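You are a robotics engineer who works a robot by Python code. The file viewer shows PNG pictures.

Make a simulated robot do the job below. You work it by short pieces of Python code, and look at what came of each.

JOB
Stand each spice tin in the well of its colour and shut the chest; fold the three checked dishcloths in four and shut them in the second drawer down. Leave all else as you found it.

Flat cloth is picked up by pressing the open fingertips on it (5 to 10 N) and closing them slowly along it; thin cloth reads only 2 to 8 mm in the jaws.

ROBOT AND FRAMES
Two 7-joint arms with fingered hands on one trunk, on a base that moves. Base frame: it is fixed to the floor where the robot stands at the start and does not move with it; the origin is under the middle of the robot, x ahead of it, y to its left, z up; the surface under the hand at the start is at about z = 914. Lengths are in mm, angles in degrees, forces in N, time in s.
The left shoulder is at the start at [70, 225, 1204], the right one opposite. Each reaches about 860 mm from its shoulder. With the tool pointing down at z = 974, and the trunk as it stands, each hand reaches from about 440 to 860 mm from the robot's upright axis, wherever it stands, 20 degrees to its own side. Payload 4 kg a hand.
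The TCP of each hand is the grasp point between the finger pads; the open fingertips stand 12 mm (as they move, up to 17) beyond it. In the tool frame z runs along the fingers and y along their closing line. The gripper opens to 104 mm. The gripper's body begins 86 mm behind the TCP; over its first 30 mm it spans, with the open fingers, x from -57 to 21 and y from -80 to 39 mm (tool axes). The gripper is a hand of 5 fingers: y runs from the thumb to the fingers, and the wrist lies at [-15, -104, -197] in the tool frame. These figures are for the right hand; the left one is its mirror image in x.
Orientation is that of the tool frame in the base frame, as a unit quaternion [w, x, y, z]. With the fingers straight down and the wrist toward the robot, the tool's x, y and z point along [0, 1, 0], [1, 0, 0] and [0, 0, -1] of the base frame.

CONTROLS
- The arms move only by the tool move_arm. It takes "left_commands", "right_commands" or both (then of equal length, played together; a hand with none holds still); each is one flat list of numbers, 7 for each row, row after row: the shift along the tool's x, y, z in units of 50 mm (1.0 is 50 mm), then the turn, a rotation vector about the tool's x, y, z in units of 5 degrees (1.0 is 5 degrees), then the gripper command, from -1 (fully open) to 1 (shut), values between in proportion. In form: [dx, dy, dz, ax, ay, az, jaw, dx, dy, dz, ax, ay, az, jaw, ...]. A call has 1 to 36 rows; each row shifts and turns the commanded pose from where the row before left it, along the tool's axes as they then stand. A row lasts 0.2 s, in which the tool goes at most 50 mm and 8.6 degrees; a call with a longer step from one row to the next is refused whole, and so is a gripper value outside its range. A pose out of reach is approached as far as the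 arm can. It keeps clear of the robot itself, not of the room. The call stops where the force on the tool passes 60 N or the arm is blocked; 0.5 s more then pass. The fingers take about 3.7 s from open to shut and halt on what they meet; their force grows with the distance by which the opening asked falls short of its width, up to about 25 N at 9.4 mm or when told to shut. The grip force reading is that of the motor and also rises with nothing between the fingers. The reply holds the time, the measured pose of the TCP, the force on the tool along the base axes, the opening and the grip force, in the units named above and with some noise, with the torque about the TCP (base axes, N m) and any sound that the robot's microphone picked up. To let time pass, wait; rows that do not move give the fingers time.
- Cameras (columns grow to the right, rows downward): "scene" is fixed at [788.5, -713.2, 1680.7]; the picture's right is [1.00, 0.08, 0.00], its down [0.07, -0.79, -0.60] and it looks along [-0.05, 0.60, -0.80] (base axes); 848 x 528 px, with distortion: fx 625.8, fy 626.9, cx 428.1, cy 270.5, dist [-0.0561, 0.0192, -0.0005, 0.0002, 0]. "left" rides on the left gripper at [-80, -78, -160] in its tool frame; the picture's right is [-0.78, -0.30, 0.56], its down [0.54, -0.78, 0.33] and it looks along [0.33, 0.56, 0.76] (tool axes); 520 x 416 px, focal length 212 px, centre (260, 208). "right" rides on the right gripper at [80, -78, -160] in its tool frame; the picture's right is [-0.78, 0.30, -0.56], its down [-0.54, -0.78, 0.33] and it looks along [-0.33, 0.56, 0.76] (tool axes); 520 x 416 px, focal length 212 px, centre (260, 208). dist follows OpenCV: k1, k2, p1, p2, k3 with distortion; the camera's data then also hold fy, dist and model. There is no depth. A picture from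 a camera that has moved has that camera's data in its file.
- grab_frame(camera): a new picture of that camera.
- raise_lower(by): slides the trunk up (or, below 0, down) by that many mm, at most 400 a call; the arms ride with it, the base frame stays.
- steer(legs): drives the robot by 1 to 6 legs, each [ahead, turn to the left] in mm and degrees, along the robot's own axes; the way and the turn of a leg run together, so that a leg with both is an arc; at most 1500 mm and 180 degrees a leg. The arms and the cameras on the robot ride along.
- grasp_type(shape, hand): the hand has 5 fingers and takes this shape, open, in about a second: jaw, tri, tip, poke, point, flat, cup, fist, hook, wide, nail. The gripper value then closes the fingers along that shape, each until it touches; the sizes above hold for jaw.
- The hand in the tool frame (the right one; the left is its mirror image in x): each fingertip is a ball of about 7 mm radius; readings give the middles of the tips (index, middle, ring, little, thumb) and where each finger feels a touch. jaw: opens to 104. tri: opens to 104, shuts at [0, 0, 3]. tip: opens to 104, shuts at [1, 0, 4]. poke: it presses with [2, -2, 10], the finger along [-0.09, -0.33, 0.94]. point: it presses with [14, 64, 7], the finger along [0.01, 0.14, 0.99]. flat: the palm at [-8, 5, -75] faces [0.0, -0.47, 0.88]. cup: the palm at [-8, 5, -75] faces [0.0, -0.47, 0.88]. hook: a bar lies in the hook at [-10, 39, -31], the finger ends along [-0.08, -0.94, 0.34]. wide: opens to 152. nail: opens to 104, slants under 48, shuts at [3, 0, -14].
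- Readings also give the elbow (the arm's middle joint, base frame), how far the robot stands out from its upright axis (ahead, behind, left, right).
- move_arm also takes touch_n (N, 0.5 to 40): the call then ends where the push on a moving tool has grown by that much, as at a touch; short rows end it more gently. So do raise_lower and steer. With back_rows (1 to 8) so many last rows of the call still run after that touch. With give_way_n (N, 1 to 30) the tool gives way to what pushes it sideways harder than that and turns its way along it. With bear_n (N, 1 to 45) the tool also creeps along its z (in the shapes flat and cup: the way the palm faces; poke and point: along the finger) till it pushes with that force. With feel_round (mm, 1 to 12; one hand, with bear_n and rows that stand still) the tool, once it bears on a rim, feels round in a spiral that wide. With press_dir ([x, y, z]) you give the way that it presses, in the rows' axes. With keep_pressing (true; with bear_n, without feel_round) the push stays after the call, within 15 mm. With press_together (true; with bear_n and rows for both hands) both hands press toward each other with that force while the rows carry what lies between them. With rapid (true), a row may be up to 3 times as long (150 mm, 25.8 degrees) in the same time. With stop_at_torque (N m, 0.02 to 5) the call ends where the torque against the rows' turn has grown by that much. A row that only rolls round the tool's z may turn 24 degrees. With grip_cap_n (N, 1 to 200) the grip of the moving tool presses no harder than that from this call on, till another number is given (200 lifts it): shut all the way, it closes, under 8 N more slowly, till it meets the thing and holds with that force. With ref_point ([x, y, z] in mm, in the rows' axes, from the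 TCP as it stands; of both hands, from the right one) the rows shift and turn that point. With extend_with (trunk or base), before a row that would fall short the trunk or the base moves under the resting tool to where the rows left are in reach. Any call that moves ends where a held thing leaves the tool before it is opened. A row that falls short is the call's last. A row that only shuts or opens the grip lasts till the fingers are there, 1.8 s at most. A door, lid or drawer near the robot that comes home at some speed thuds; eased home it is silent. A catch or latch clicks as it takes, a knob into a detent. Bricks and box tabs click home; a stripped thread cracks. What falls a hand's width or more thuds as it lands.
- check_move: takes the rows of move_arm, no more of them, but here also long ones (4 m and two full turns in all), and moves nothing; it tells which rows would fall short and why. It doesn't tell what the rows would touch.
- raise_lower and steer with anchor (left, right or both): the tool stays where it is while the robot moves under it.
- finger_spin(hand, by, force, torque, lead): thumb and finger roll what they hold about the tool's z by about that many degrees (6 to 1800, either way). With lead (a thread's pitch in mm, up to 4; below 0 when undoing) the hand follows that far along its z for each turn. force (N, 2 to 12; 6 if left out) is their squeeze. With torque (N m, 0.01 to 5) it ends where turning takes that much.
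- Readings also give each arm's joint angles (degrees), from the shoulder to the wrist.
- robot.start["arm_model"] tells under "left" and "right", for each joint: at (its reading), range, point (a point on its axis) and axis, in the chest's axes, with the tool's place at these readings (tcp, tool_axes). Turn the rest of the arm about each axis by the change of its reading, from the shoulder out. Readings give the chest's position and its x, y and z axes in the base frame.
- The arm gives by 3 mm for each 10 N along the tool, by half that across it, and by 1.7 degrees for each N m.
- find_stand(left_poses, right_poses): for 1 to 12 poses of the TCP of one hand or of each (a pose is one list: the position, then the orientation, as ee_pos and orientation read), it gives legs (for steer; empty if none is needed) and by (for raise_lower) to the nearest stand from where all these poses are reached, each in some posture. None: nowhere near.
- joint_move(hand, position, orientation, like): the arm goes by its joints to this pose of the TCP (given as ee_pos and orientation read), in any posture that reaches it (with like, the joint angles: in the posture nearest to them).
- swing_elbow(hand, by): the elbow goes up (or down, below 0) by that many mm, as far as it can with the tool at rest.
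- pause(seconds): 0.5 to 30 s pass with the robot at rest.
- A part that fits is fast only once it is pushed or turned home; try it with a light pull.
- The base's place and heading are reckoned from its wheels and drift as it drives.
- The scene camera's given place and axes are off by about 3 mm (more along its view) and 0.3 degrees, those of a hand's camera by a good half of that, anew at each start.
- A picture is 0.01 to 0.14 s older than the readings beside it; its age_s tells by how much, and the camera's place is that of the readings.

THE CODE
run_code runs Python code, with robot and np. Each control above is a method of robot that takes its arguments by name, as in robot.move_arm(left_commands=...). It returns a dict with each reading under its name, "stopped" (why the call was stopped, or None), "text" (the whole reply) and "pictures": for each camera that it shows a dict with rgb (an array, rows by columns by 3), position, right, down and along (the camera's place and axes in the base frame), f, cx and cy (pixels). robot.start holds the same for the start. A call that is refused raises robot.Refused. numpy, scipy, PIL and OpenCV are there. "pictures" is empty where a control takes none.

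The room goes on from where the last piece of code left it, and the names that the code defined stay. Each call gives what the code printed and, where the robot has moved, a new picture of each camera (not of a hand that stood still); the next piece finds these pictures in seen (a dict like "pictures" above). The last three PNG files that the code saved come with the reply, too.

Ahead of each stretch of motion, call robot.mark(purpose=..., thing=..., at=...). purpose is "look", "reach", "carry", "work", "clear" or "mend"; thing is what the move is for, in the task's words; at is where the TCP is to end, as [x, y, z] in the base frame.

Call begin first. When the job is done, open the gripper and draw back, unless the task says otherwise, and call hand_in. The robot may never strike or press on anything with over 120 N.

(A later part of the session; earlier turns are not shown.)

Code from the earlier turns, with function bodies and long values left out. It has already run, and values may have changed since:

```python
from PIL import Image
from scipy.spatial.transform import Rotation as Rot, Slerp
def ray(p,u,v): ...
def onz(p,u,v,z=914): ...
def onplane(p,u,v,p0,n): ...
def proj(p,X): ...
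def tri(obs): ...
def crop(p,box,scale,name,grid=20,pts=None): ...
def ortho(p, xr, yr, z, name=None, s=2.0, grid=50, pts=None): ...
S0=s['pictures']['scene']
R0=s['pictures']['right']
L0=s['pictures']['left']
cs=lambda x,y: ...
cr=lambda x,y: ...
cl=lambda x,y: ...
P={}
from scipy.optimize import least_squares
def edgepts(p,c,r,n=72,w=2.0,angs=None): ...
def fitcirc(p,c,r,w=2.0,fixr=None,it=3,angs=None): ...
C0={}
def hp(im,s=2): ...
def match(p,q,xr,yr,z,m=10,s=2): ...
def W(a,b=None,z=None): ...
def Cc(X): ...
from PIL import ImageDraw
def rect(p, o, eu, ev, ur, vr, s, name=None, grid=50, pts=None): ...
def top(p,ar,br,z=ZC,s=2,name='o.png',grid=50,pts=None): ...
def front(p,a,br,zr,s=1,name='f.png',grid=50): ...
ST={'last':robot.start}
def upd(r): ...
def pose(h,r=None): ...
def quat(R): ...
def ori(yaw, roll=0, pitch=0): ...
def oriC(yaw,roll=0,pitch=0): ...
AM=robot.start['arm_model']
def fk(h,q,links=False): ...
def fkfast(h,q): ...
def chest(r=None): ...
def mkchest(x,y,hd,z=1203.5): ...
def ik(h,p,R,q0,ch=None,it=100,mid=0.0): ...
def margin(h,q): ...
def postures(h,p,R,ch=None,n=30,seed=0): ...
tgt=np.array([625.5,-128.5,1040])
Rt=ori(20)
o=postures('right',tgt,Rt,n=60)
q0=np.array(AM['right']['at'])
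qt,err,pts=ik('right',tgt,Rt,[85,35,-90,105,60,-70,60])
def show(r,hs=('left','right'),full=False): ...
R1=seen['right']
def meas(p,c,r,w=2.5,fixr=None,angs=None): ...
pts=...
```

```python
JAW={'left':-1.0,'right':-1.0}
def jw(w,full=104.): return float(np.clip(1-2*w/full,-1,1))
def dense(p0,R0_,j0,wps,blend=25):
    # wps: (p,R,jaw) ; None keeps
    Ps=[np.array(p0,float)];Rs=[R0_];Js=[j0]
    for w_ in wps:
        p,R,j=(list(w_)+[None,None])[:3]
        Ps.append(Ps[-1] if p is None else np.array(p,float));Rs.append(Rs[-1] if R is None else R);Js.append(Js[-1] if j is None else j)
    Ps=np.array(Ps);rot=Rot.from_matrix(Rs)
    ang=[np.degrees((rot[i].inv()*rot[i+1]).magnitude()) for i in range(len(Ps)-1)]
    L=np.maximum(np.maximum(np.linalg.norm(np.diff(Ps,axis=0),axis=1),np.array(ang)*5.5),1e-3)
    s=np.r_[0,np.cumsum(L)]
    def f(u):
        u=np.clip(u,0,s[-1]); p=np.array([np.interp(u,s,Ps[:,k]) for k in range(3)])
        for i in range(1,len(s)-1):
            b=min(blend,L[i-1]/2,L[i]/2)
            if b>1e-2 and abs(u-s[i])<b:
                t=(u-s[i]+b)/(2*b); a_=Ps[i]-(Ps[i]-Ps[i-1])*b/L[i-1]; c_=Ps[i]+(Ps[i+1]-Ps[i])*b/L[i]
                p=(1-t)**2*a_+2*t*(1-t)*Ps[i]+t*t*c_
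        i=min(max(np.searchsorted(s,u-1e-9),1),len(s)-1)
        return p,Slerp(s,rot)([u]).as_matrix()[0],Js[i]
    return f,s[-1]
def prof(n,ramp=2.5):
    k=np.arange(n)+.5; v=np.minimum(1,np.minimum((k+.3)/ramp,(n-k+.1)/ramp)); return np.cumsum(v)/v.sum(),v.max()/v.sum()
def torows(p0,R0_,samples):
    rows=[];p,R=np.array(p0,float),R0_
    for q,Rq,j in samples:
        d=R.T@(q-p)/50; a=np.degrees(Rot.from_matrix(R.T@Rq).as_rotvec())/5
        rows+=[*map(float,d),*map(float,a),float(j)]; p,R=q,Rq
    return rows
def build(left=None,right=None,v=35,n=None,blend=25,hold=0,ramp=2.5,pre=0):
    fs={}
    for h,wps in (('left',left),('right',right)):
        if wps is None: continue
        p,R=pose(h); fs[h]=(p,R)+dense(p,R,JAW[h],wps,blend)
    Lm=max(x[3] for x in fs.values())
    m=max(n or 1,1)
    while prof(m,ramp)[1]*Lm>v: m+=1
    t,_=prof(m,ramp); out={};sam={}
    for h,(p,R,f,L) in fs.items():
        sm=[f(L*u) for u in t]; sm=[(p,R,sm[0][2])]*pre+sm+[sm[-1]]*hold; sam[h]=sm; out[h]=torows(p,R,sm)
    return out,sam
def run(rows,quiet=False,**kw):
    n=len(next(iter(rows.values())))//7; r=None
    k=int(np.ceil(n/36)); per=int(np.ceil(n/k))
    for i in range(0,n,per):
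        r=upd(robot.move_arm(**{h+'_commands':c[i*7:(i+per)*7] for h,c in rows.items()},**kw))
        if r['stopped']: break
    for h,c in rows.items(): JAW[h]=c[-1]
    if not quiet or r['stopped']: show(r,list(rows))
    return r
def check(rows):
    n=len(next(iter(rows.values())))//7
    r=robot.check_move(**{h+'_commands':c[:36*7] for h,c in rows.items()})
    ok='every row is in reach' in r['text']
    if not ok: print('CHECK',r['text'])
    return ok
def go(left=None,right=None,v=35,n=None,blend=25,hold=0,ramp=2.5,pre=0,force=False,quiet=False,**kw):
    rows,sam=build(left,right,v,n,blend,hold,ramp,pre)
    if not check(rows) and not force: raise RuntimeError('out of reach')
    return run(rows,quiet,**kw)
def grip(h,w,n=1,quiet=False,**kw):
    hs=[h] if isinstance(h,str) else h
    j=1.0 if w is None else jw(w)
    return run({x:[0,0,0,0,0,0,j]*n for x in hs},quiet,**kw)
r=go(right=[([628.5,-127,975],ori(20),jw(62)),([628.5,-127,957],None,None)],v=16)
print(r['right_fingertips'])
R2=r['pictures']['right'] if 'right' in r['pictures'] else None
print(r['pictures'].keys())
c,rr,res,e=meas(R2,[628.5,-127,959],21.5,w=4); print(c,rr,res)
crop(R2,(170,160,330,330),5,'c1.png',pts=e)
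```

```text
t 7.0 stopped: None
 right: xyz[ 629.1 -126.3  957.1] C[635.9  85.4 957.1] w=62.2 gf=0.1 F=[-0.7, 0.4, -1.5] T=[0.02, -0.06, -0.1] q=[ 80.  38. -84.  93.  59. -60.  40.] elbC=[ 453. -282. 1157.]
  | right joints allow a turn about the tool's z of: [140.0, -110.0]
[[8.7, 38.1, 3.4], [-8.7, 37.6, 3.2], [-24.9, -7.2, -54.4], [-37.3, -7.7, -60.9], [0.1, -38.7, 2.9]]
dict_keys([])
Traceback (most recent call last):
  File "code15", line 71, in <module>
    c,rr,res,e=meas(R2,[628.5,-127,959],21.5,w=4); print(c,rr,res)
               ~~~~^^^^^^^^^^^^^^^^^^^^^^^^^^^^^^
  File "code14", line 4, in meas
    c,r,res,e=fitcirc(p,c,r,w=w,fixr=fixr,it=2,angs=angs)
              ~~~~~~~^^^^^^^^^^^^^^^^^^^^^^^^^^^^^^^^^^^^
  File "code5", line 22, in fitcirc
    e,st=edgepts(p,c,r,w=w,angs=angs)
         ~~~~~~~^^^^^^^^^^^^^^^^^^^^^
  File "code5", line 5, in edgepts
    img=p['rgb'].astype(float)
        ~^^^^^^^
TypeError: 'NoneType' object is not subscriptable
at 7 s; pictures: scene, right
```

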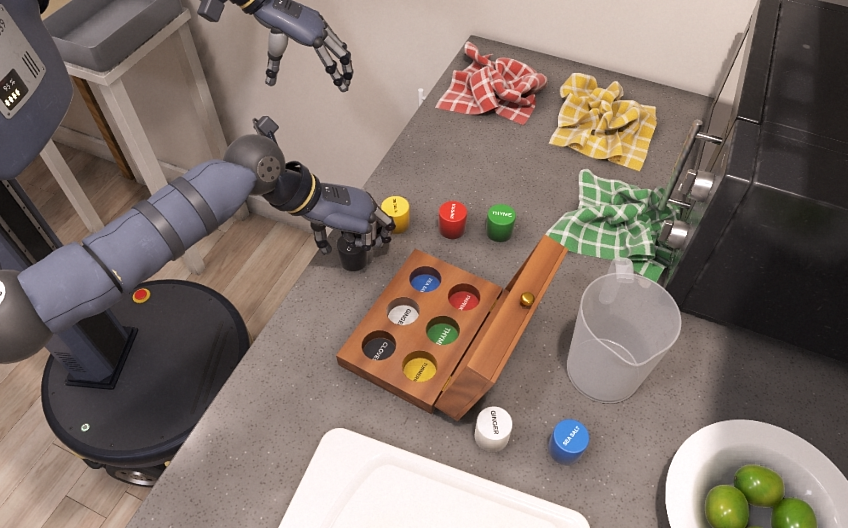

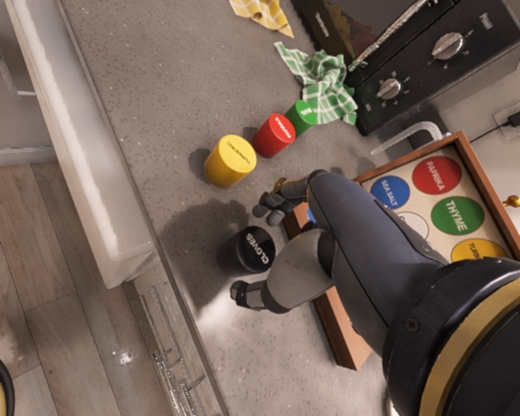

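```python
def cam(c): return robot.grab_frame(camera=c)['pictures'][c]
R2=seen['right']
c,rr,res,e=meas(R2,[628.5,-127,959],21.5,w=3); print(c,rr,res)
out=[]
for k,z in (('tin_y',959),('tin_r',959),('tin_g',959)):
    c1=meas(R1,[*P[k][:2],962],21.7)[0]
    c2,r2,res2,e2=meas(R2,[P[k][0]+4,P[k][1]+1,959],21.7); out+=list(e2)
    obs=[(R1,*proj(R1,c1)[0]),(R0,*proj(R0,C0[k,'R'][0])[0]),(R2,*proj(R2,c2)[0])]
    print(k,c2,round(r2,1),tri(obs))
crop(R2,(190,90,330,330),5,'c1.png',pts=list(e)+out)
```

```text
[ 628.8 -126.9  959. ] 21.014064301758566 0.18280893392699937
tin_y [685.2 -47.6 959. ] 21.9 (array([686.5, -47.5, 958. ]), [0.2, 0.4, 0.2])
tin_r [776.2 -50.  959. ] 22.2 (array([778.6, -49.8, 957.5]), [0.3, 0.3, 0.0])
tin_g [852.5 -50.4 959. ] 22.8 (array([852.2, -49.8, 959. ]), [1.0, 0.3, 0.7])
at 7 s; pictures: c1.png
```

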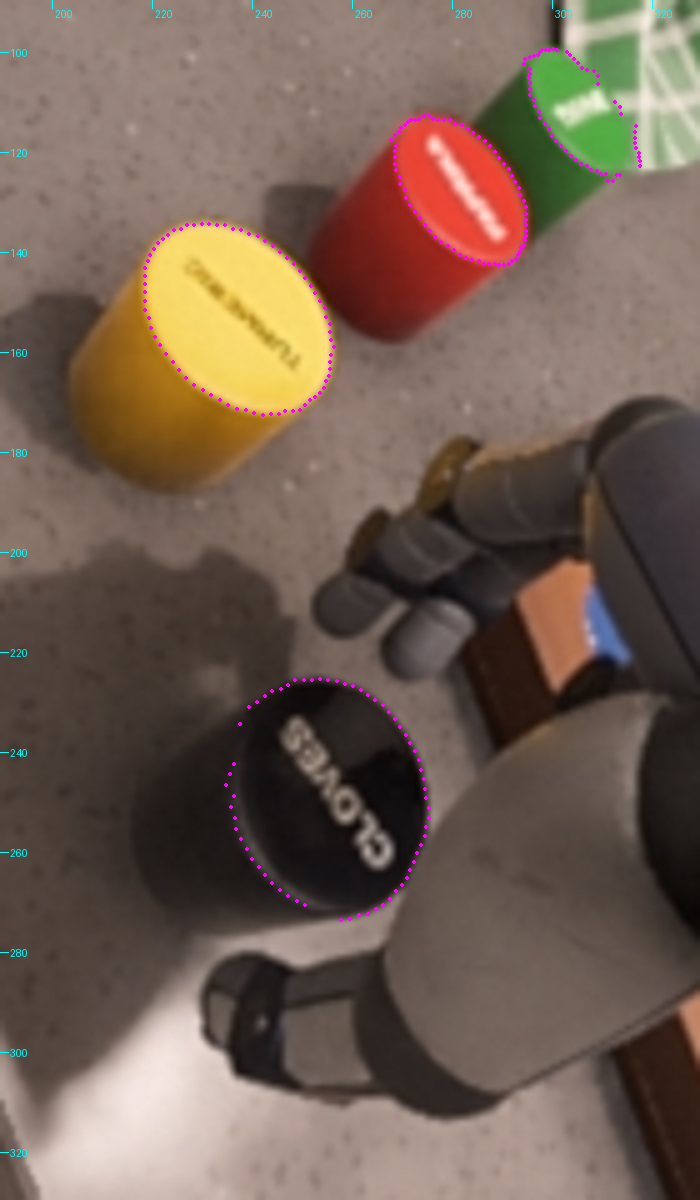

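```python
ZT=958.0; ZW=942.3
r=go(right=[([629.3,-127,951],ori(20),jw(52))],v=4,quiet=True)
r=grip('right',None,grip_cap_n=12); print(r['right_fingertips'])
G=cam('right'); p,R=pose('right')
c,rr,res,e=meas(G,[629.5,-127,ZT],21.5,w=3); print(c,rr,res,'in hand',R.T@(c-p))
crop(G,(190,180,310,320),6,'c1.png',pts=e)
WELL={k:onz(R0,*proj(R0,C0[k,'R'][0])[0],ZW) for k in ('w_b','w_r','w_w','w_g','w_k','w_y')}
print(WELL)
robot.mark(purpose='carry',thing='black spice tin (cloves)',at=[692,-288.6,959])
wk=WELL['w_k']
r=go(right=[([629.5,-127,1005],None,None),([wk[0],wk[1],1008],None,None),([wk[0],wk[1],990],None,None)],v=30,blend=30)
```

```text
t 9.4 stopped: None
 right: xyz[ 629.2 -127.   951. ] C[636.3  84.8 951. ] w=36.8 gf=12.1 F=[-1.8, -0.1, -1.3] T=[0.16, -0.47, -0.03] q=[ 79.  39. -84.  92.  59. -59.  40.] elbC=[ 453. -283. 1153.]
  | left_mean force: [-2.3, -0.52, 0.43]
  | right_mean force: [-1.89, -0.18, -1.51]
  | right_touch: [[6.8, 19.7, 4.2], [-7.2, 20.7, 4.6], -, -, [1.0, -22.0, 2.8]]
  | right joints allow a turn about the tool's z of: [140.0, -110.0]
[[8.0, 25.3, 4.6], [-8.5, 25.1, 4.3], [-25.4, -7.1, -60.0], [-36.5, -8.4, -67.1], [-0.3, -27.6, 3.4]]
[ 629.2 -126.9  958. ] 21.281634356096994 0.1889910897234384 in hand [ 0.2 -0.  -7. ]
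{'w_b': array([ 745.9, -172.3,  942.3]), 'w_r': array([ 804.2, -198.7,  942.3]), 'w_w': array([ 718.7, -230.4,  942.3]), 'w_g': array([ 777.6, -257.1,  942.3]), 'w_k': array([ 691.9, -288.7,  942.3]), 'w_y': array([ 751.1, -315.5,  942.3])}
t 12.0 stopped: None
 right: xyz[ 691.3 -289.2  990.6] C[747.8 -48.4 990.6] w=35.5 gf=11.4 F=[-0.6, 0.1, -0.6] T=[0.07, -0.14, -0.1] q=[ 80.  46. -76.  72.  79. -57.   5.] elbC=[ 439. -326. 1168.]
  | right_touch: [[7.7, 20.5, 4.0], [-7.4, 20.1, 3.9], -, -, [1.4, -21.4, 2.6]]
  | right joints allow a turn about the tool's z of: [120.0, -60.0]
at 12 s; pictures: scene, right, c1.png
```

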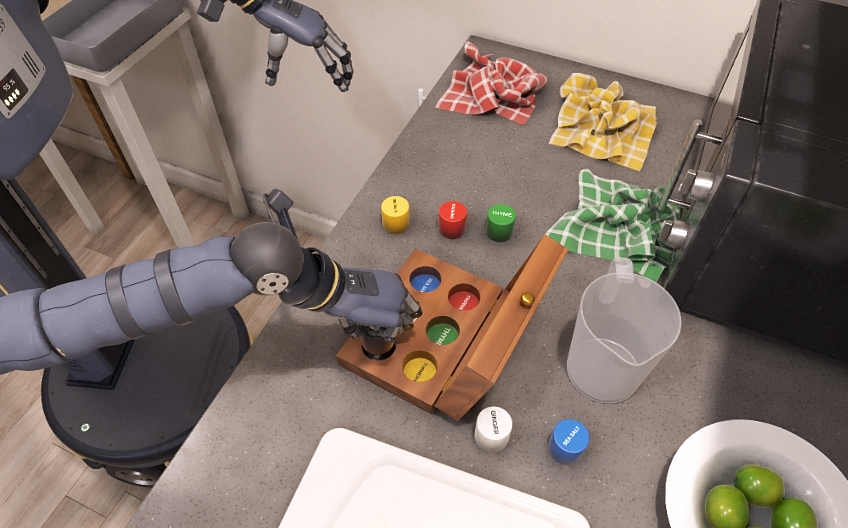

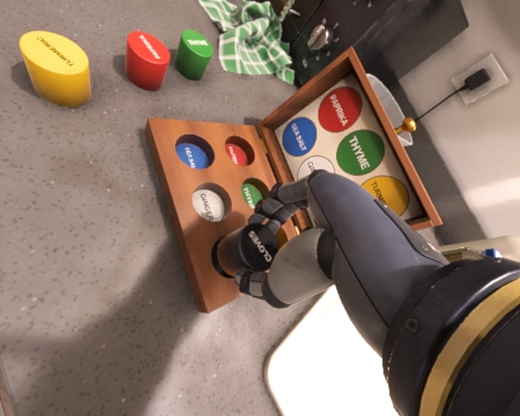

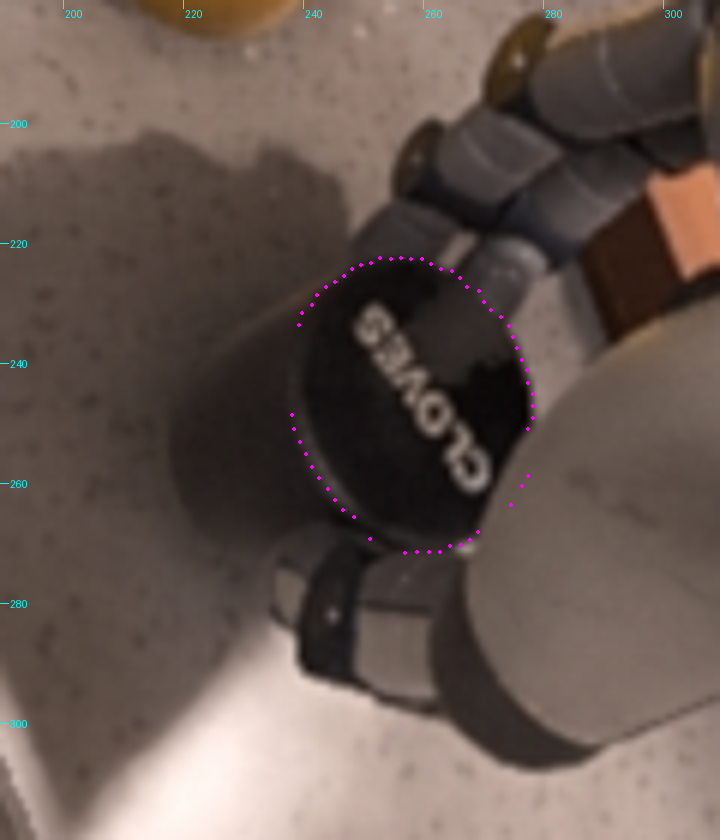

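```python
R3=seen['right']; p,R=pose('right')
pts=[]
for k in ('w_b','w_r','w_w'):
    c,rr,res,e=meas(R3,WELL[k],22.9); pts+=list(e)
    obs=[(R3,*proj(R3,c)[0]),(R0,*proj(R0,C0[k,'R'][0])[0])]
    if k=='w_b': obs.append((R1,*proj(R1,meas(R1,WELL[k],23)[0])[0]))
    print(k,c,round(rr,2),round(res,2),tri(obs))
c,rr,res,e=meas(R3,WELL['w_k'],22.9,fixr=22.9,angs=np.radians(np.arange(60,240,5))); print('wk',c,res); pts+=list(e)
c,rr,res,e=meas(R3,p+[0,0,7],21.4,w=3); print('top',c,rr,R.T@(c-p)); pts+=list(e)
for hh in (38,41,44):
    c,rr,res,e=meas(R3,p+[0,0,7-hh],21.4,fixr=21.4,w=3,angs=np.radians(np.arange(70,230,5))); print('bot',hh,c,res)
pts+=list(e)
crop(R3,(160,120,300,320),6,'c1.png',pts=pts)
crop(seen['scene'],(330,280,450,400),8,'c2.png')
```

```text
w_b [ 744.9 -172.2  942.3] 23.09 0.15 (array([ 744.9, -172.2,  942.5]), [0.2, 0.6, 0.4])
w_r [ 803.2 -198.5  942.3] 23.01 0.2 (array([ 800. , -199.1,  945.4]), [0.1, 0.1])
w_w [ 718.3 -230.7  942.3] 23.35 0.19 (array([ 717.8, -230.5,  943.2]), [0.2, 0.2])
wk [ 691.6 -288.5  942.3] 0.16292543330419562
top [ 691.4 -289.1  997.6] 21.395045112314644 [ 0.1  0.1 -7. ]
bot 38 [ 689.  -287.5  959.6] 0.12164822898917471
bot 41 [ 690.2 -287.9  956.6] 0.21117892596627108
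bot 44 [ 691.4 -288.4  953.6] 0.20653942838949318
at 12 s; pictures: c1.png, c2.png
```

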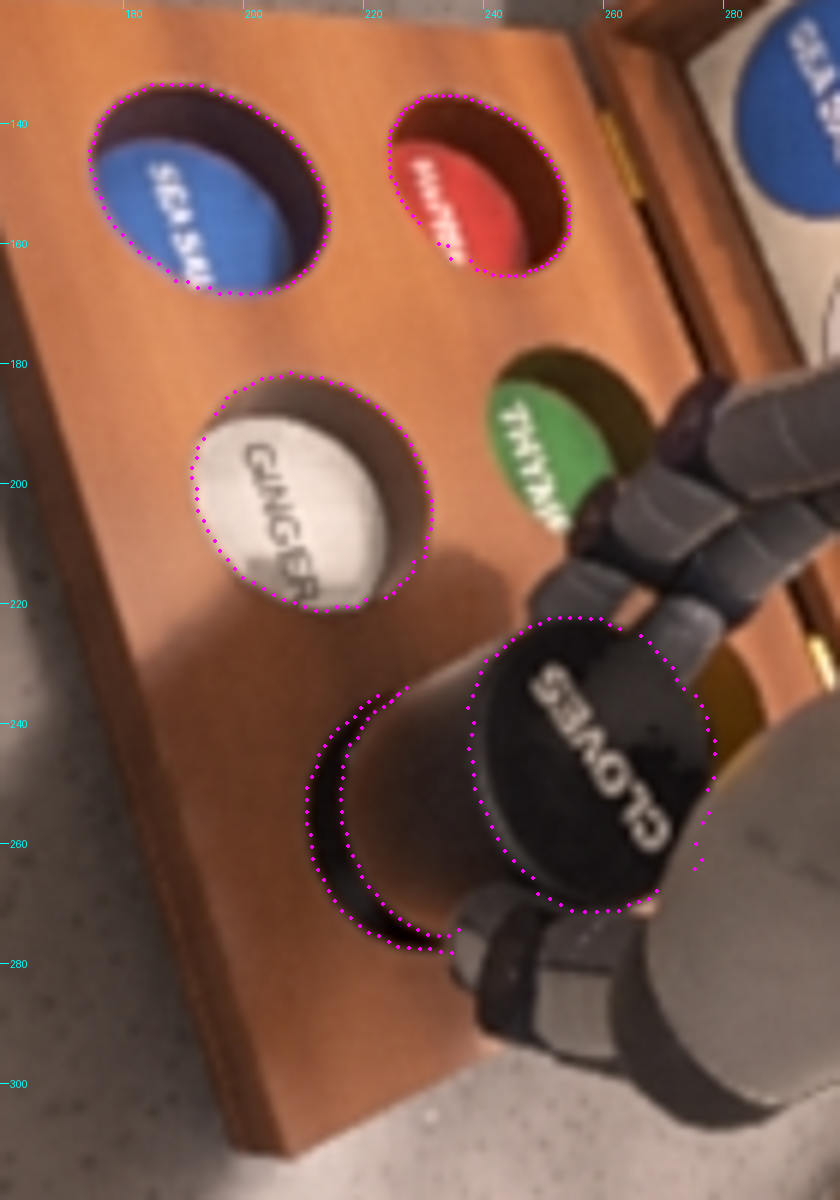

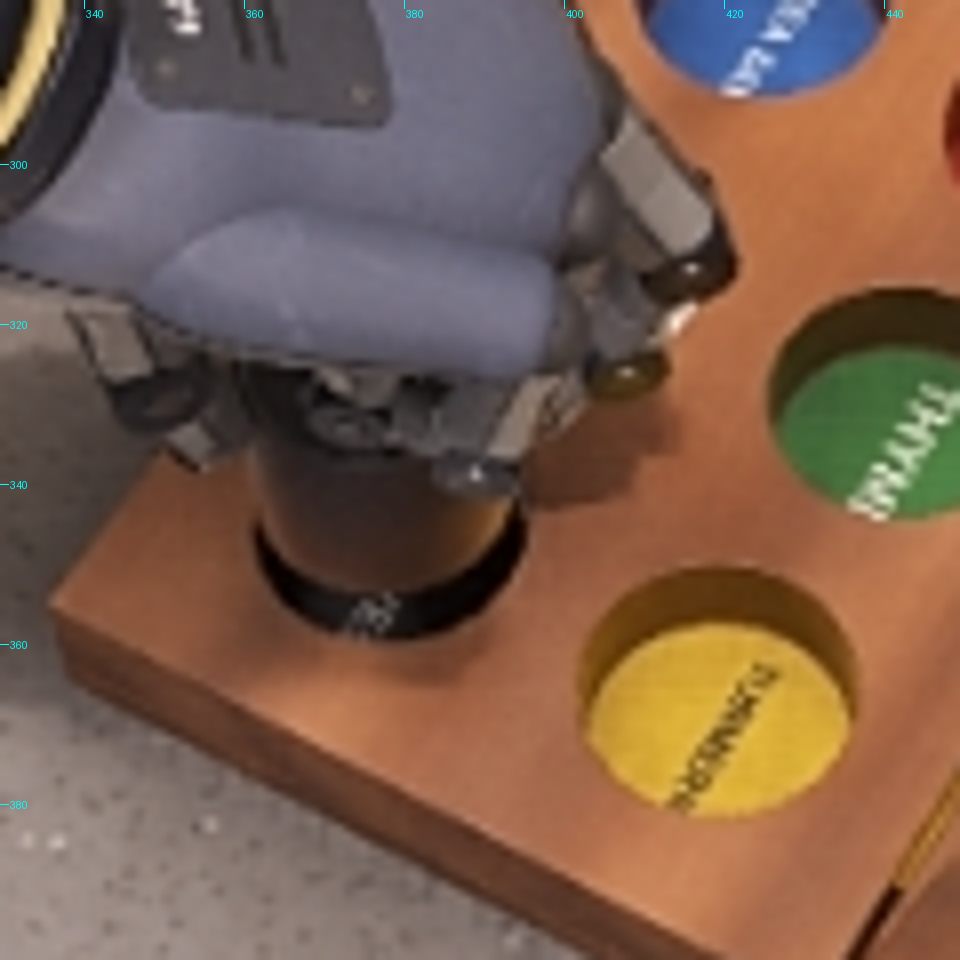

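```python
r=go(right=[([691.6,-288.6,955],ori(20),None)],v=4,touch_n=6)
print(r['text'][:0])
```

```text
t 14.6 stopped: None
 right: xyz[ 692.6 -288.1  958.7] C[748.7 -46.9 958.7] w=35.5 gf=12.0 F=[-0.3, 0.9, 3.2] T=[0.05, -0.05, -0.12] q=[ 78.  46. -79.  72.  78. -53.   6.] elbC=[ 438. -325. 1158.]
  | right_touch: [[8.2, 19.9, 4.0], [-6.8, 19.5, 4.2], -, -, [0.8, -22.4, 3.2]]
  | right joints allow a turn about the tool's z of: [120.0, -50.0]
at 15 s; pictures: scene, right
```

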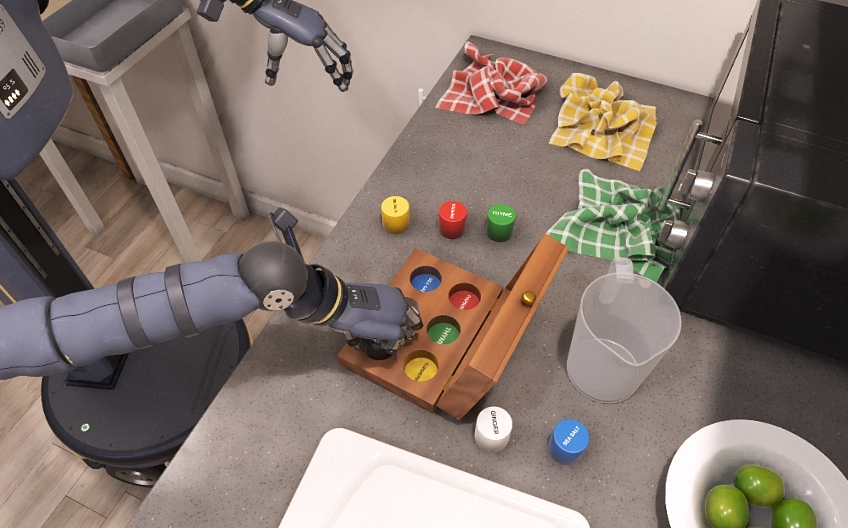

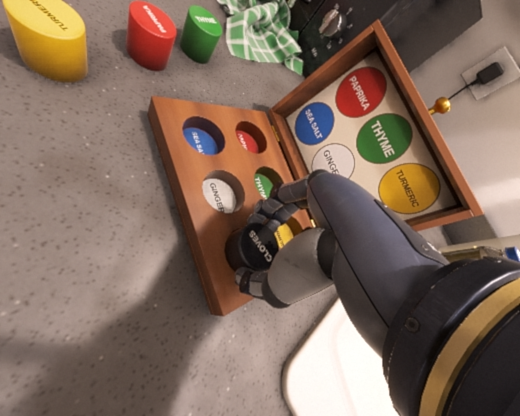

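```python
R4=seen['right']; p,R=pose('right')
for k in ('w_b','w_r','w_w'):
    c,rr,res,e=meas(R4,WELL[k],22.9); print(k,c,round(rr,2),'scene',meas(seen['scene'],C0[k,'S'][0],23.3)[0]-C0[k,'S'][0])
c,rr,res,e=meas(R4,p+[0,0,7],21.4,w=3); print('top',c,rr,R.T@(c-p))
robot.mark(purpose='clear',thing='black spice tin (cloves)',at=[690,-300,1010])
grip('right',60,quiet=True)
robot.mark(purpose='reach',thing='blue spice tin (sea salt)',at=[940,-405,951])
r=go(right=[([692,-289,1010],None,None),([690,-400,1140],ori(20),jw(62))],v=35)
```

```text
w_b [ 745.5 -171.5  942.3] 23.18 scene [0.6 0.7 0. ]
w_r [ 804.  -197.5  942.3] 23.06 scene [0.8 1.1 0. ]
w_w [ 719.1 -230.3  942.3] 23.48 scene [-0.1 -0.6  0. ]
top [ 692.9 -288.   965.7] 21.38829816432825 [-0.   0.4 -7. ]
t 18.8 stopped: None
 right: xyz[ 688.1 -400.6 1136.4] C[ 781.  -154.8 1136.4] w=60.8 gf=0.1 F=[-0.5, 0.2, -0.7] T=[0.02, -0.09, -0.04] q=[ 95.  48. -72.  55.  88. -74. -14.] elbC=[ 435. -336. 1231.]
  | right joints allow a turn about the tool's z of: [120.0, -30.0]
at 19 s; pictures: scene, right
```

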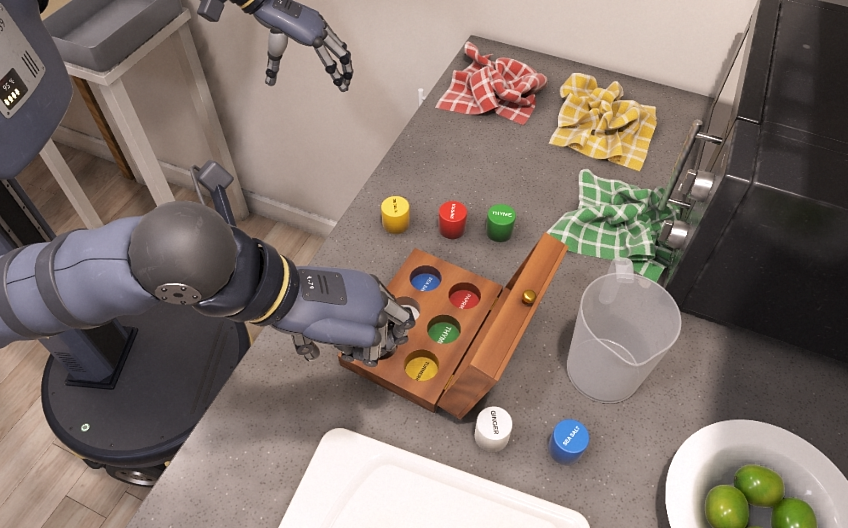

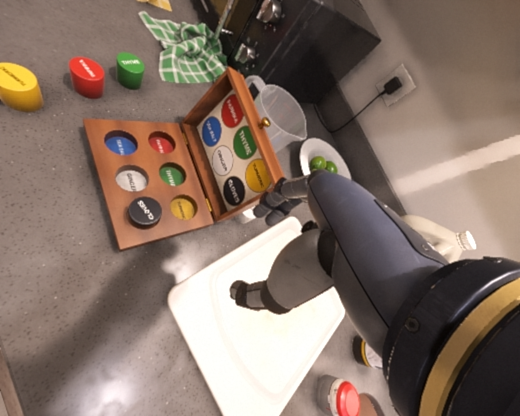

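```python
R5=seen['right']; S5=seen['scene']
r=show(robot.steer(legs=[[220,0]]))
print(r['robot x, y, heading'],r['chest position'],r['stands out'])
```

```text
t 20.9 stopped: None
 left: xyz[ 756.3  101.7 1072. ] C[ 682.   342.4 1072. ] w=103.8 gf=0.1 F=[-1.8, 0.3, -1.7] T=[-0.07, -0.41, -0.08] q=[ 83.  35. -69. 115.  55. -97.  70.] elbC=[ 409.  566. 1175.]
 right: xyz[ 913.8 -398.5 1135. ] C[ 993.8  -79.3 1135. ] w=60.8 gf=0.1 F=[-1.1, 0.4, -2.3] T=[0.03, -0.24, -0.09] q=[ 95.  48. -72.  55.  88. -74. -14.] elbC=[ 646. -262. 1231.]
[220.7, -1.7, 0.3] [225.1, 0.8, 1204.5] [760.0, 270.0, 470.0, 530.0]
at 21 s; pictures: scene, right, left
```

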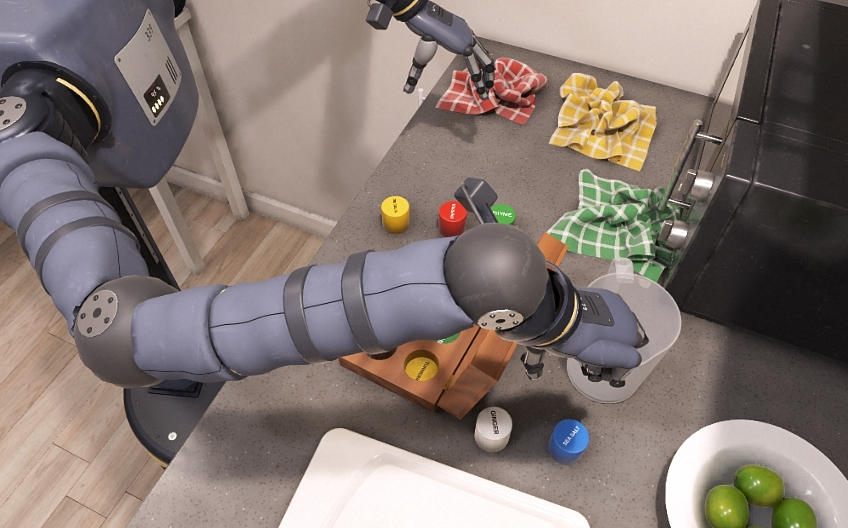

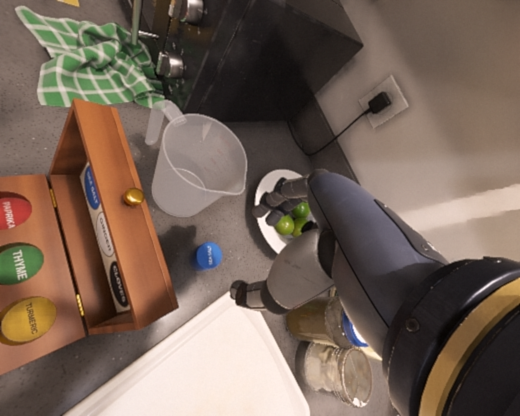

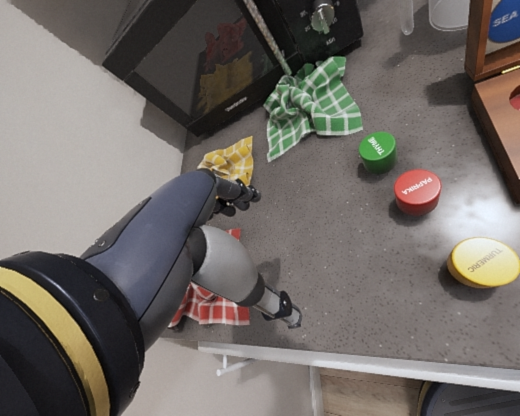

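```python
R6=seen['right'];S6=seen['scene'];L6=seen['left']
cb,rr,res,e=meas(R6,onz(R6,208,255,ZT),21.5); print('blue',cb,rr,res,Cc(cb)); pts=list(e)
c,rr,res,e=meas(R6,WELL['w_y']+[2,1,0],23,w=5); print('wy',c,rr,res,c-WELL['w_y']); pts+=list(e)
c,rr,res,e=meas(R6,WELL['w_g']+[2,1,0],23,w=5); print('wg',c,rr,res,c-WELL['w_g']); pts+=list(e)
for k,uv in (('tin_g',(378,147)),('tin_r',(418,187)),('tin_y',(485,260))):
    c,rr,res,e=meas(L6,onz(L6,*uv,ZT),21.5,w=4); print(k,c,rr,res)
crop(R6,(0,90,260,380),4,'c1.png',pts=pts)
def handsph(h,p,R,w=60):
    sg=1 if h=='right' else -1; o=w/2+7
    S=[(-15,-104,-197,47),(-15,-75,-158,42),(-15,-62,-140,42),(0,-35,-110,24),(-32,-35,-110,24),(4,-10,-95,22),(-36,-10,-95,22),(6,15,-80,17),(-15,15,-80,17),(-42,10,-80,17),
       (2,-45,-95,18),(2,-50,-70,18),(1,-o-14,-35,11),(0,-o,3,8),(8,o,3,8),(-9,o,3,8),(8,o+9,-18,9),(-9,o+9,-18,9),(8,o+9,-42,10),(-9,o+9,-42,10),(-28,22,-45,12),(-43,15,-50,12),
       (88,-88,-172,24),(55,-85,-168,12)]
    S=np.array(S,float);S[:,0]*=sg
    return S[:,:3]@R.T+p,S[:,3]
def overlay(pic,sph,name,box=None,scale=2):
    im=Image.fromarray(pic['rgb']).resize((pic['rgb'].shape[1]*scale,pic['rgb'].shape[0]*scale),Image.BICUBIC); d=ImageDraw.Draw(im)
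    for c,r_ in zip(*sph):
        u=proj(pic,c)[0]; k=pic['f']*r_/np.dot(c-pic['position'],pic['along'])
        d.ellipse([(u[0]-k+.5)*scale,(u[1]-k+.5)*scale,(u[0]+k+.5)*scale,(u[1]+k+.5)*scale],outline=(0,255,0))
    if box: im=im.crop([b*scale for b in box])
    im.save(name)
a=handsph('right',*pose('right'));b=handsph('left',*pose('left'),104)
overlay(S6,(np.r_[a[0],b[0]],np.r_[a[1],b[1]]),'c2.png',(300,0,700,420),3)
```

```text
blue [ 947.9 -400.1  958. ] 21.638338098701933 0.3248309370972703 [1026.5  -69.7  958. ]
wy [ 757.1 -313.5  942.3] 22.112148400000283 0.23849330275216682 [6. 2. 0.]
wg [ 782.3 -253.1  942.3] 23.311335763373496 0.14199388589363338 [4.7 3.9 0. ]
tin_g [855.  -47.9 958. ] 21.390191836634386 0.11927224545065407
tin_r [779.6 -48.1 958. ] 21.124446717739318 0.2289737325994725
tin_y [688.2 -45.3 958. ] 21.153756412079428 0.17541739496555664
at 21 s; pictures: c1.png, c2.png
```

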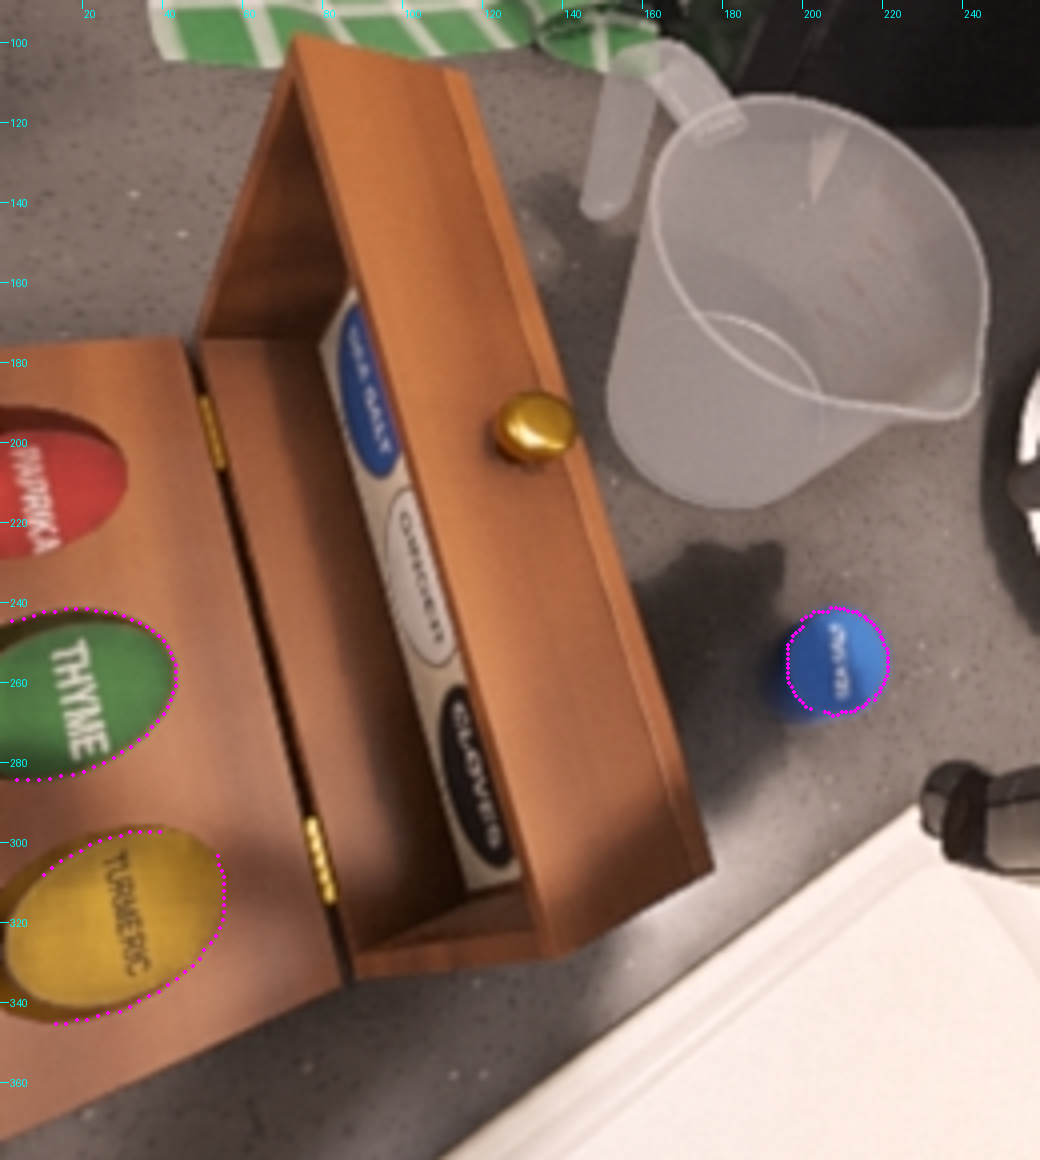

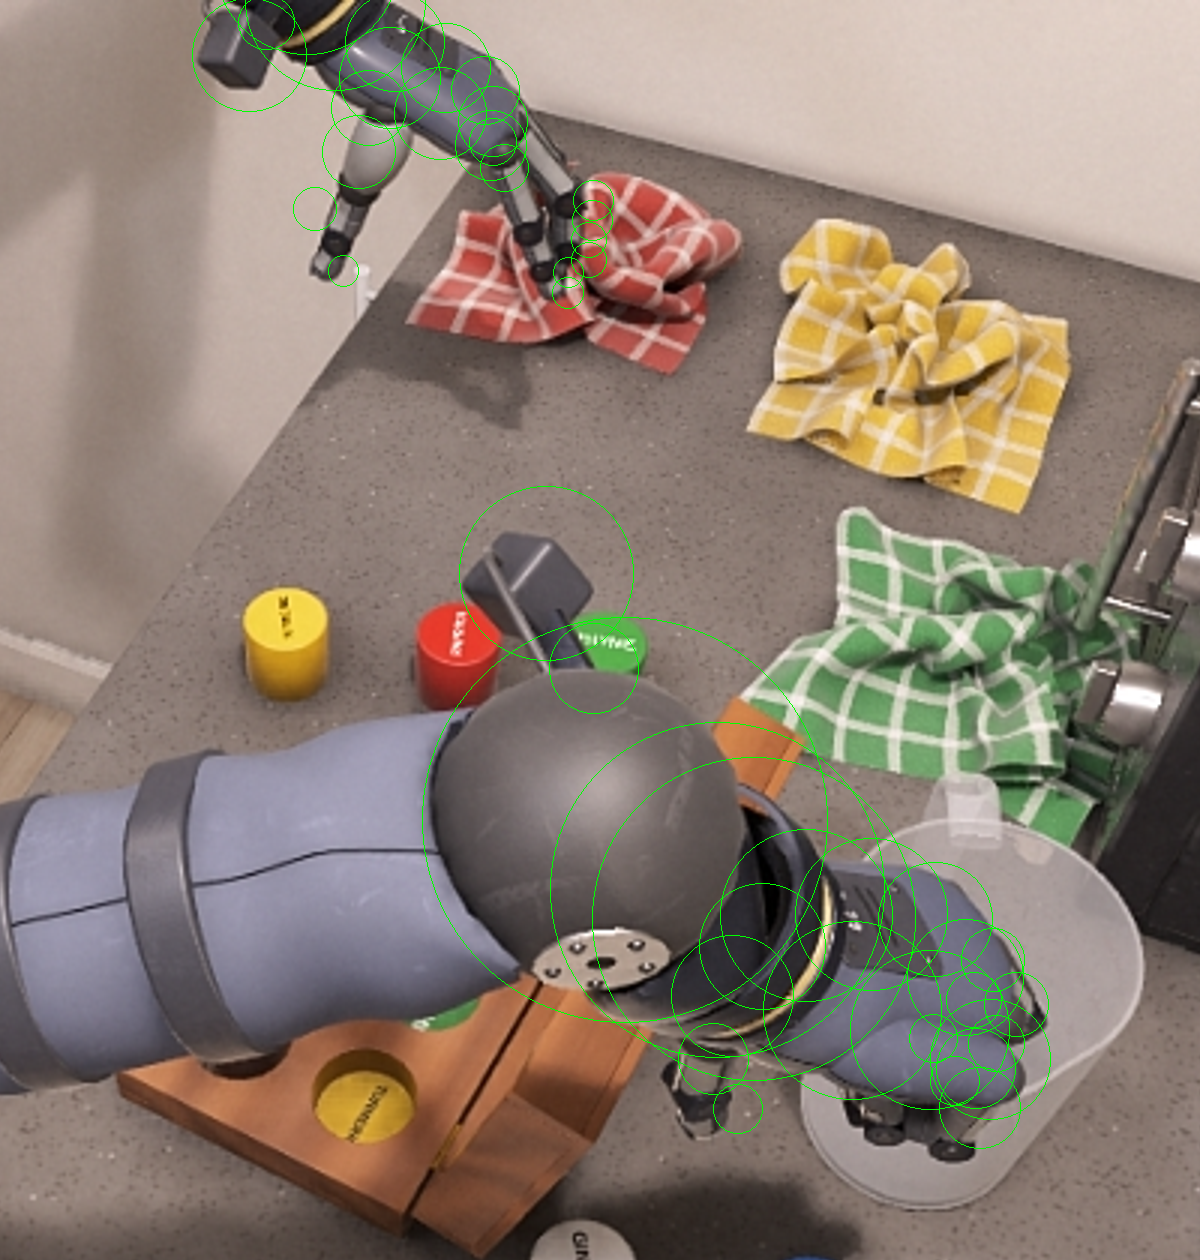

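```python
OFF=np.array([12.0,4.7,-3.6])
def SC(p=None):
    p=dict(p or cam('scene')); p['position']=np.array(p['position'])+OFF; return p
def handsph(h,p,R,w=60):
    sg=1 if h=='right' else -1; o=w/2+7
    S=[(-15,-104,-197,39),(-15,-78,-162,37),(-15,-64,-143,37),(0,-35,-110,22),(-32,-35,-110,22),(4,-10,-95,21),(-36,-10,-95,21),(6,15,-80,17),(-15,15,-80,17),(-42,10,-80,17),
       (2,-45,-95,18),(2,-50,-70,18),(1,-(o+50)/2-6,-35,11),(0,-o,3,8),(8,o,3,8),(-9,o,3,8),(8,o+7,-18,9),(-9,o+7,-18,9),(8,(o+50)/2+4,-42,10),(-9,(o+50)/2+4,-42,10),(-28,22,-45,12),(-43,15,-50,12),
       (85,-84,-170,21),(55,-82,-165,10)]
    S=np.array(S,float);S[:,0]*=sg
    return S[:,:3]@R.T+p,S[:,3]
c6=lambda x,y:(x/4-.5,90+y/4-.5)
S5c=SC(S5); crop(S5,(420,220,580,430),5,'c1.png')
Sc0=SC(S0); d=np.array([1.0,1.0,0])
for nm,a,b in (('topFL',(902,219),(294,34)),('topBL',(993,274),(468,73)),('topFR',(588,746),(556,958)),('topBR',(698,811),(715,868)),('hingeR',(459,906),(355,979)),('knob',(828,476),(537,427))):
    X,e=tri([(Sc0,*cs(*a)),(R6,*c6(*b))]); P['L'+nm]=X; print(nm,X,Cc(X),e)
```

```text
topFL [ 905.9 -179.4 1070.8] [ 914.9  125.3 1070.8] [1.2, 1.2]
topBL [ 933.4 -201.2 1072.8] [ 948.1  113.7 1072.8] [1.3, 1.3]
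topFR [ 815.1 -383.6 1081.9] [ 895.6  -97.3 1081.9] [0.8, 0.8]
topBR [ 846.  -396.5 1074.6] [ 929.   -99.4 1074.6] [1.4, 1.4]
hingeR [ 780.2 -367.6  941.2] [857.4 -93.5 941.2] [0.7, 0.7]
knob [ 879.4 -294.  1088.3] [ 927.2    8.3 1088.3] [1.1, 1.1]
at 21 s; pictures: c1.png
```

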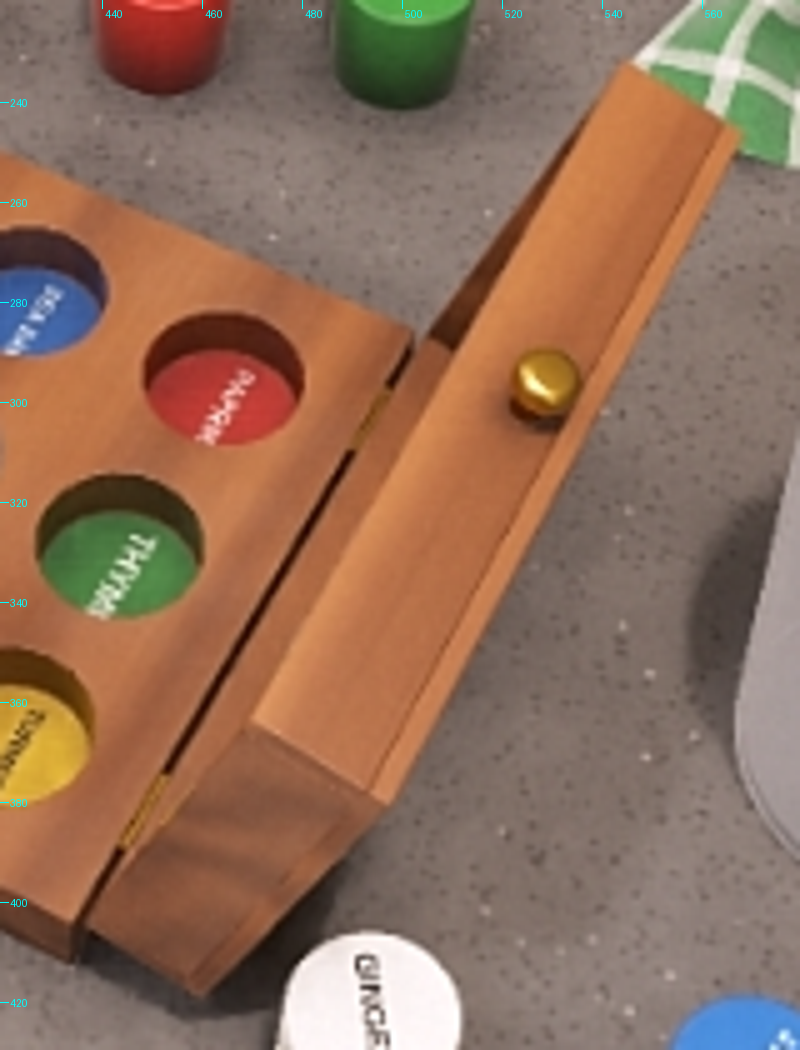

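```python
X,e=tri([(Sc0,636.5,365),(R6,*c6(968,412))]); print('spout',X,Cc(X),e)
zj=X[2]
rim=np.array([onz(Sc0,*uv,zj) for uv in ((581,310),(600,277),(640,274),(675,300),(680,325),(592,340))]); print(Cc(rim))
o=least_squares(lambda x:np.linalg.norm(rim[:,:2]-x[:2],axis=1)-x[2],[1000,-270,60]).x; print(o,Cc([o[0],o[1],0])); JUG=(o[:2],o[2],zj)
eh=np.array([np.cos(np.radians(65.5)),np.sin(np.radians(65.5)),0]); ea=np.array([eh[1],-eh[0],0])
lo=P['LhingeR']; eu=P['LtopFR']-lo; eu-=eh*(eu@eh); Hh=np.linalg.norm(eu); eu/=Hh; et=np.cross(eh,eu); print(Hh,eu,et,(P['LtopBR']-lo)@et,np.degrees(np.arctan2(eu@ea,eu[2])))
def boxdist(X,o,E,size):
    q=(X-o)@E; d=np.maximum(np.maximum(-q,q-np.array(size)),0); return np.linalg.norm(d,axis=1)
EL=np.stack([eh,eu,et],1)
def clr(h,p,R,w=60,q0=None,tins=()):
    X,r_=handsph(h,p,R,w); out={}
    if q0 is not None:
        q,err,pts=ik(h,p,R,q0); out['ik']=round(err,1); out['m']=round(margin(h,q)); out['reach']=round(np.linalg.norm(pts[5]-pts[1]))
        X=np.r_[X,np.linspace(pts[3],pts[5],8)]; r_=np.r_[r_,np.linspace(50,40,8)]
    d=boxdist(X,lo,EL,(211,146,36))-r_; out['lid']=(round(d.min()),int(d.argmin()))
    out['knob']=round((np.linalg.norm(X-P['Lknob']-[0,0,4],axis=1)-r_-10).min())
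    dj=np.hypot(np.maximum(np.linalg.norm(X[:,:2]-JUG[0],axis=1)-JUG[1]-10,0),np.maximum(X[:,2]-JUG[2],0))-r_; out['jug']=round(dj.min())
    for k,t in tins:
        out[k]=round((np.hypot(np.maximum(np.linalg.norm(X[:,:2]-t[:2],axis=1)-21.5,0),np.maximum(X[:,2]-t[2],0))-r_).min())
    return out
qn=ST['last']['right_joint angles']
cw=C0['tin_w','S'][0]+OFF; print(cw,C0['tin_b','S'][0]+OFF)
for yaw in (0,10,20):
    for roll in (10,20,30):
        print('blue',yaw,roll,clr('right',np.r_[cb[:2],951],ori(yaw,roll),60,qn,[('w',cw)]))
for yaw in (10,20,30,40,50):
    for roll in (20,30,40):
        print('white',yaw,roll,clr('right',np.r_[cw[:2],951],ori(yaw,roll),58,qn))
```

```text
spout [1004.6 -354.3 1057.7] [1065.2   -8.  1057.7] [0.6, 0.6]
[[ 988.1   39.4 1057.7]
 [ 996.6   96.4 1057.7]
 [1041.4  121.2 1057.7]
 [1089.1   99.4 1057.7]
 [1101.2   65.9 1057.7]
 [1010.9    4.3 1057.7]]
[1005.4 -284.    60.6] [1043.    58.8    0. ]
145.7654157368464 [ 0.2 -0.1  1. ] [ 0.9 -0.4 -0.3] 34.215997046583674 15.257809804552416
[ 854.5 -391.1  958.4] [ 947.6 -400.5  958.4]
blue 0 10 {'ik': np.float64(0.0), 'm': 49, 'reach': 596, 'lid': (21, 2), 'knob': 37, 'jug': 31, 'w': 26}
blue 0 20 {'ik': np.float64(0.0), 'm': 41, 'reach': 610, 'lid': (38, 2), 'knob': 67, 'jug': 31, 'w': 26}
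blue 0 30 {'ik': np.float64(0.1), 'm': 31, 'reach': 626, 'lid': (51, 22), 'knob': 97, 'jug': 31, 'w': 27}
blue 10 10 {'ik': np.float64(0.1), 'm': 40, 'reach': 612, 'lid': (34, 2), 'knob': 51, 'jug': 25, 'w': 29}
blue 10 20 {'ik': np.float64(0.0), 'm': 25, 'reach': 631, 'lid': (47, 22), 'knob': 81, 'jug': 25, 'w': 29}
blue 10 30 {'ik': np.float64(41.1), 'm': 2, 'reach': 641, 'lid': (55, 22), 'knob': 110, 'jug': 25, 'w': 29}
blue 20 10 {'ik': np.float64(0.0), 'm': 27, 'reach': 630, 'lid': (36, 22), 'knob': 67, 'jug': 19, 'w': 33}
blue 20 20 {'ik': np.float64(26.7), 'm': 6, 'reach': 641, 'lid': (49, 22), 'knob': 94, 'jug': 20, 'w': 32}
blue 20 30 {'ik': np.float64(88.4), 'm': 2, 'reach': 641, 'lid': (51, 29), 'knob': 122, 'jug': 20, 'w': 32}
white 10 20 {'ik': np.float64(0.0), 'm': 61, 'reach': 545, 'lid': (5, 13), 'knob': 106, 'jug': 67}
white 10 30 {'ik': np.float64(0.1), 'm': 50, 'reach': 567, 'lid': (4, 13), 'knob': 119, 'jug': 69}
white 10 40 {'ik': np.float64(0.0), 'm': 40, 'reach': 589, 'lid': (4, 13), 'knob': 133, 'jug': 71}
white 20 20 {'ik': np.float64(0.0), 'm': 55, 'reach': 568, 'lid': (10, 5), 'knob': 102, 'jug': 62}
white 20 30 {'ik': np.float64(0.1), 'm': 47, 'reach': 593, 'lid': (10, 13), 'knob': 115, 'jug': 65}
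white 20 40 {'ik': np.float64(0.0), 'm': 36, 'reach': 618, 'lid': (10, 13), 'knob': 127, 'jug': 66}
white 30 20 {'ik': np.float64(0.1), 'm': 46, 'reach': 591, 'lid': (12, 5), 'knob': 99, 'jug': 59}
white 30 30 {'ik': np.float64(0.0), 'm': 36, 'reach': 619, 'lid': (16, 13), 'knob': 111, 'jug': 60}
white 30 40 {'ik': np.float64(3.4), 'm': 5, 'reach': 641, 'lid': (16, 13), 'knob': 121, 'jug': 62}
white 40 20 {'ik': np.float64(0.0), 'm': 37, 'reach': 613, 'lid': (14, 5), 'knob': 95, 'jug': 57}
white 40 30 {'ik': np.float64(1.6), 'm': 5, 'reach': 641, 'lid': (22, 13), 'knob': 107, 'jug': 57}
white 40 40 {'ik': np.float64(49.3), 'm': 11, 'reach': 641, 'lid': (22, 13), 'knob': 115, 'jug': 57}
white 50 20 {'ik': np.float64(0.1), 'm': 22, 'reach': 634, 'lid': (16, 5), 'knob': 91, 'jug': 54}
white 50 30 {'ik': np.float64(73.9), 'm': 2, 'reach': 641, 'lid': (28, 13), 'knob': 102, 'jug': 53}
white 50 40 {'ik': np.float64(133.2), 'm': 2, 'reach': 641, 'lid': (28, 13), 'knob': 110, 'jug': 52}
at 21 s; pictures: none, as the robot has not moved
```

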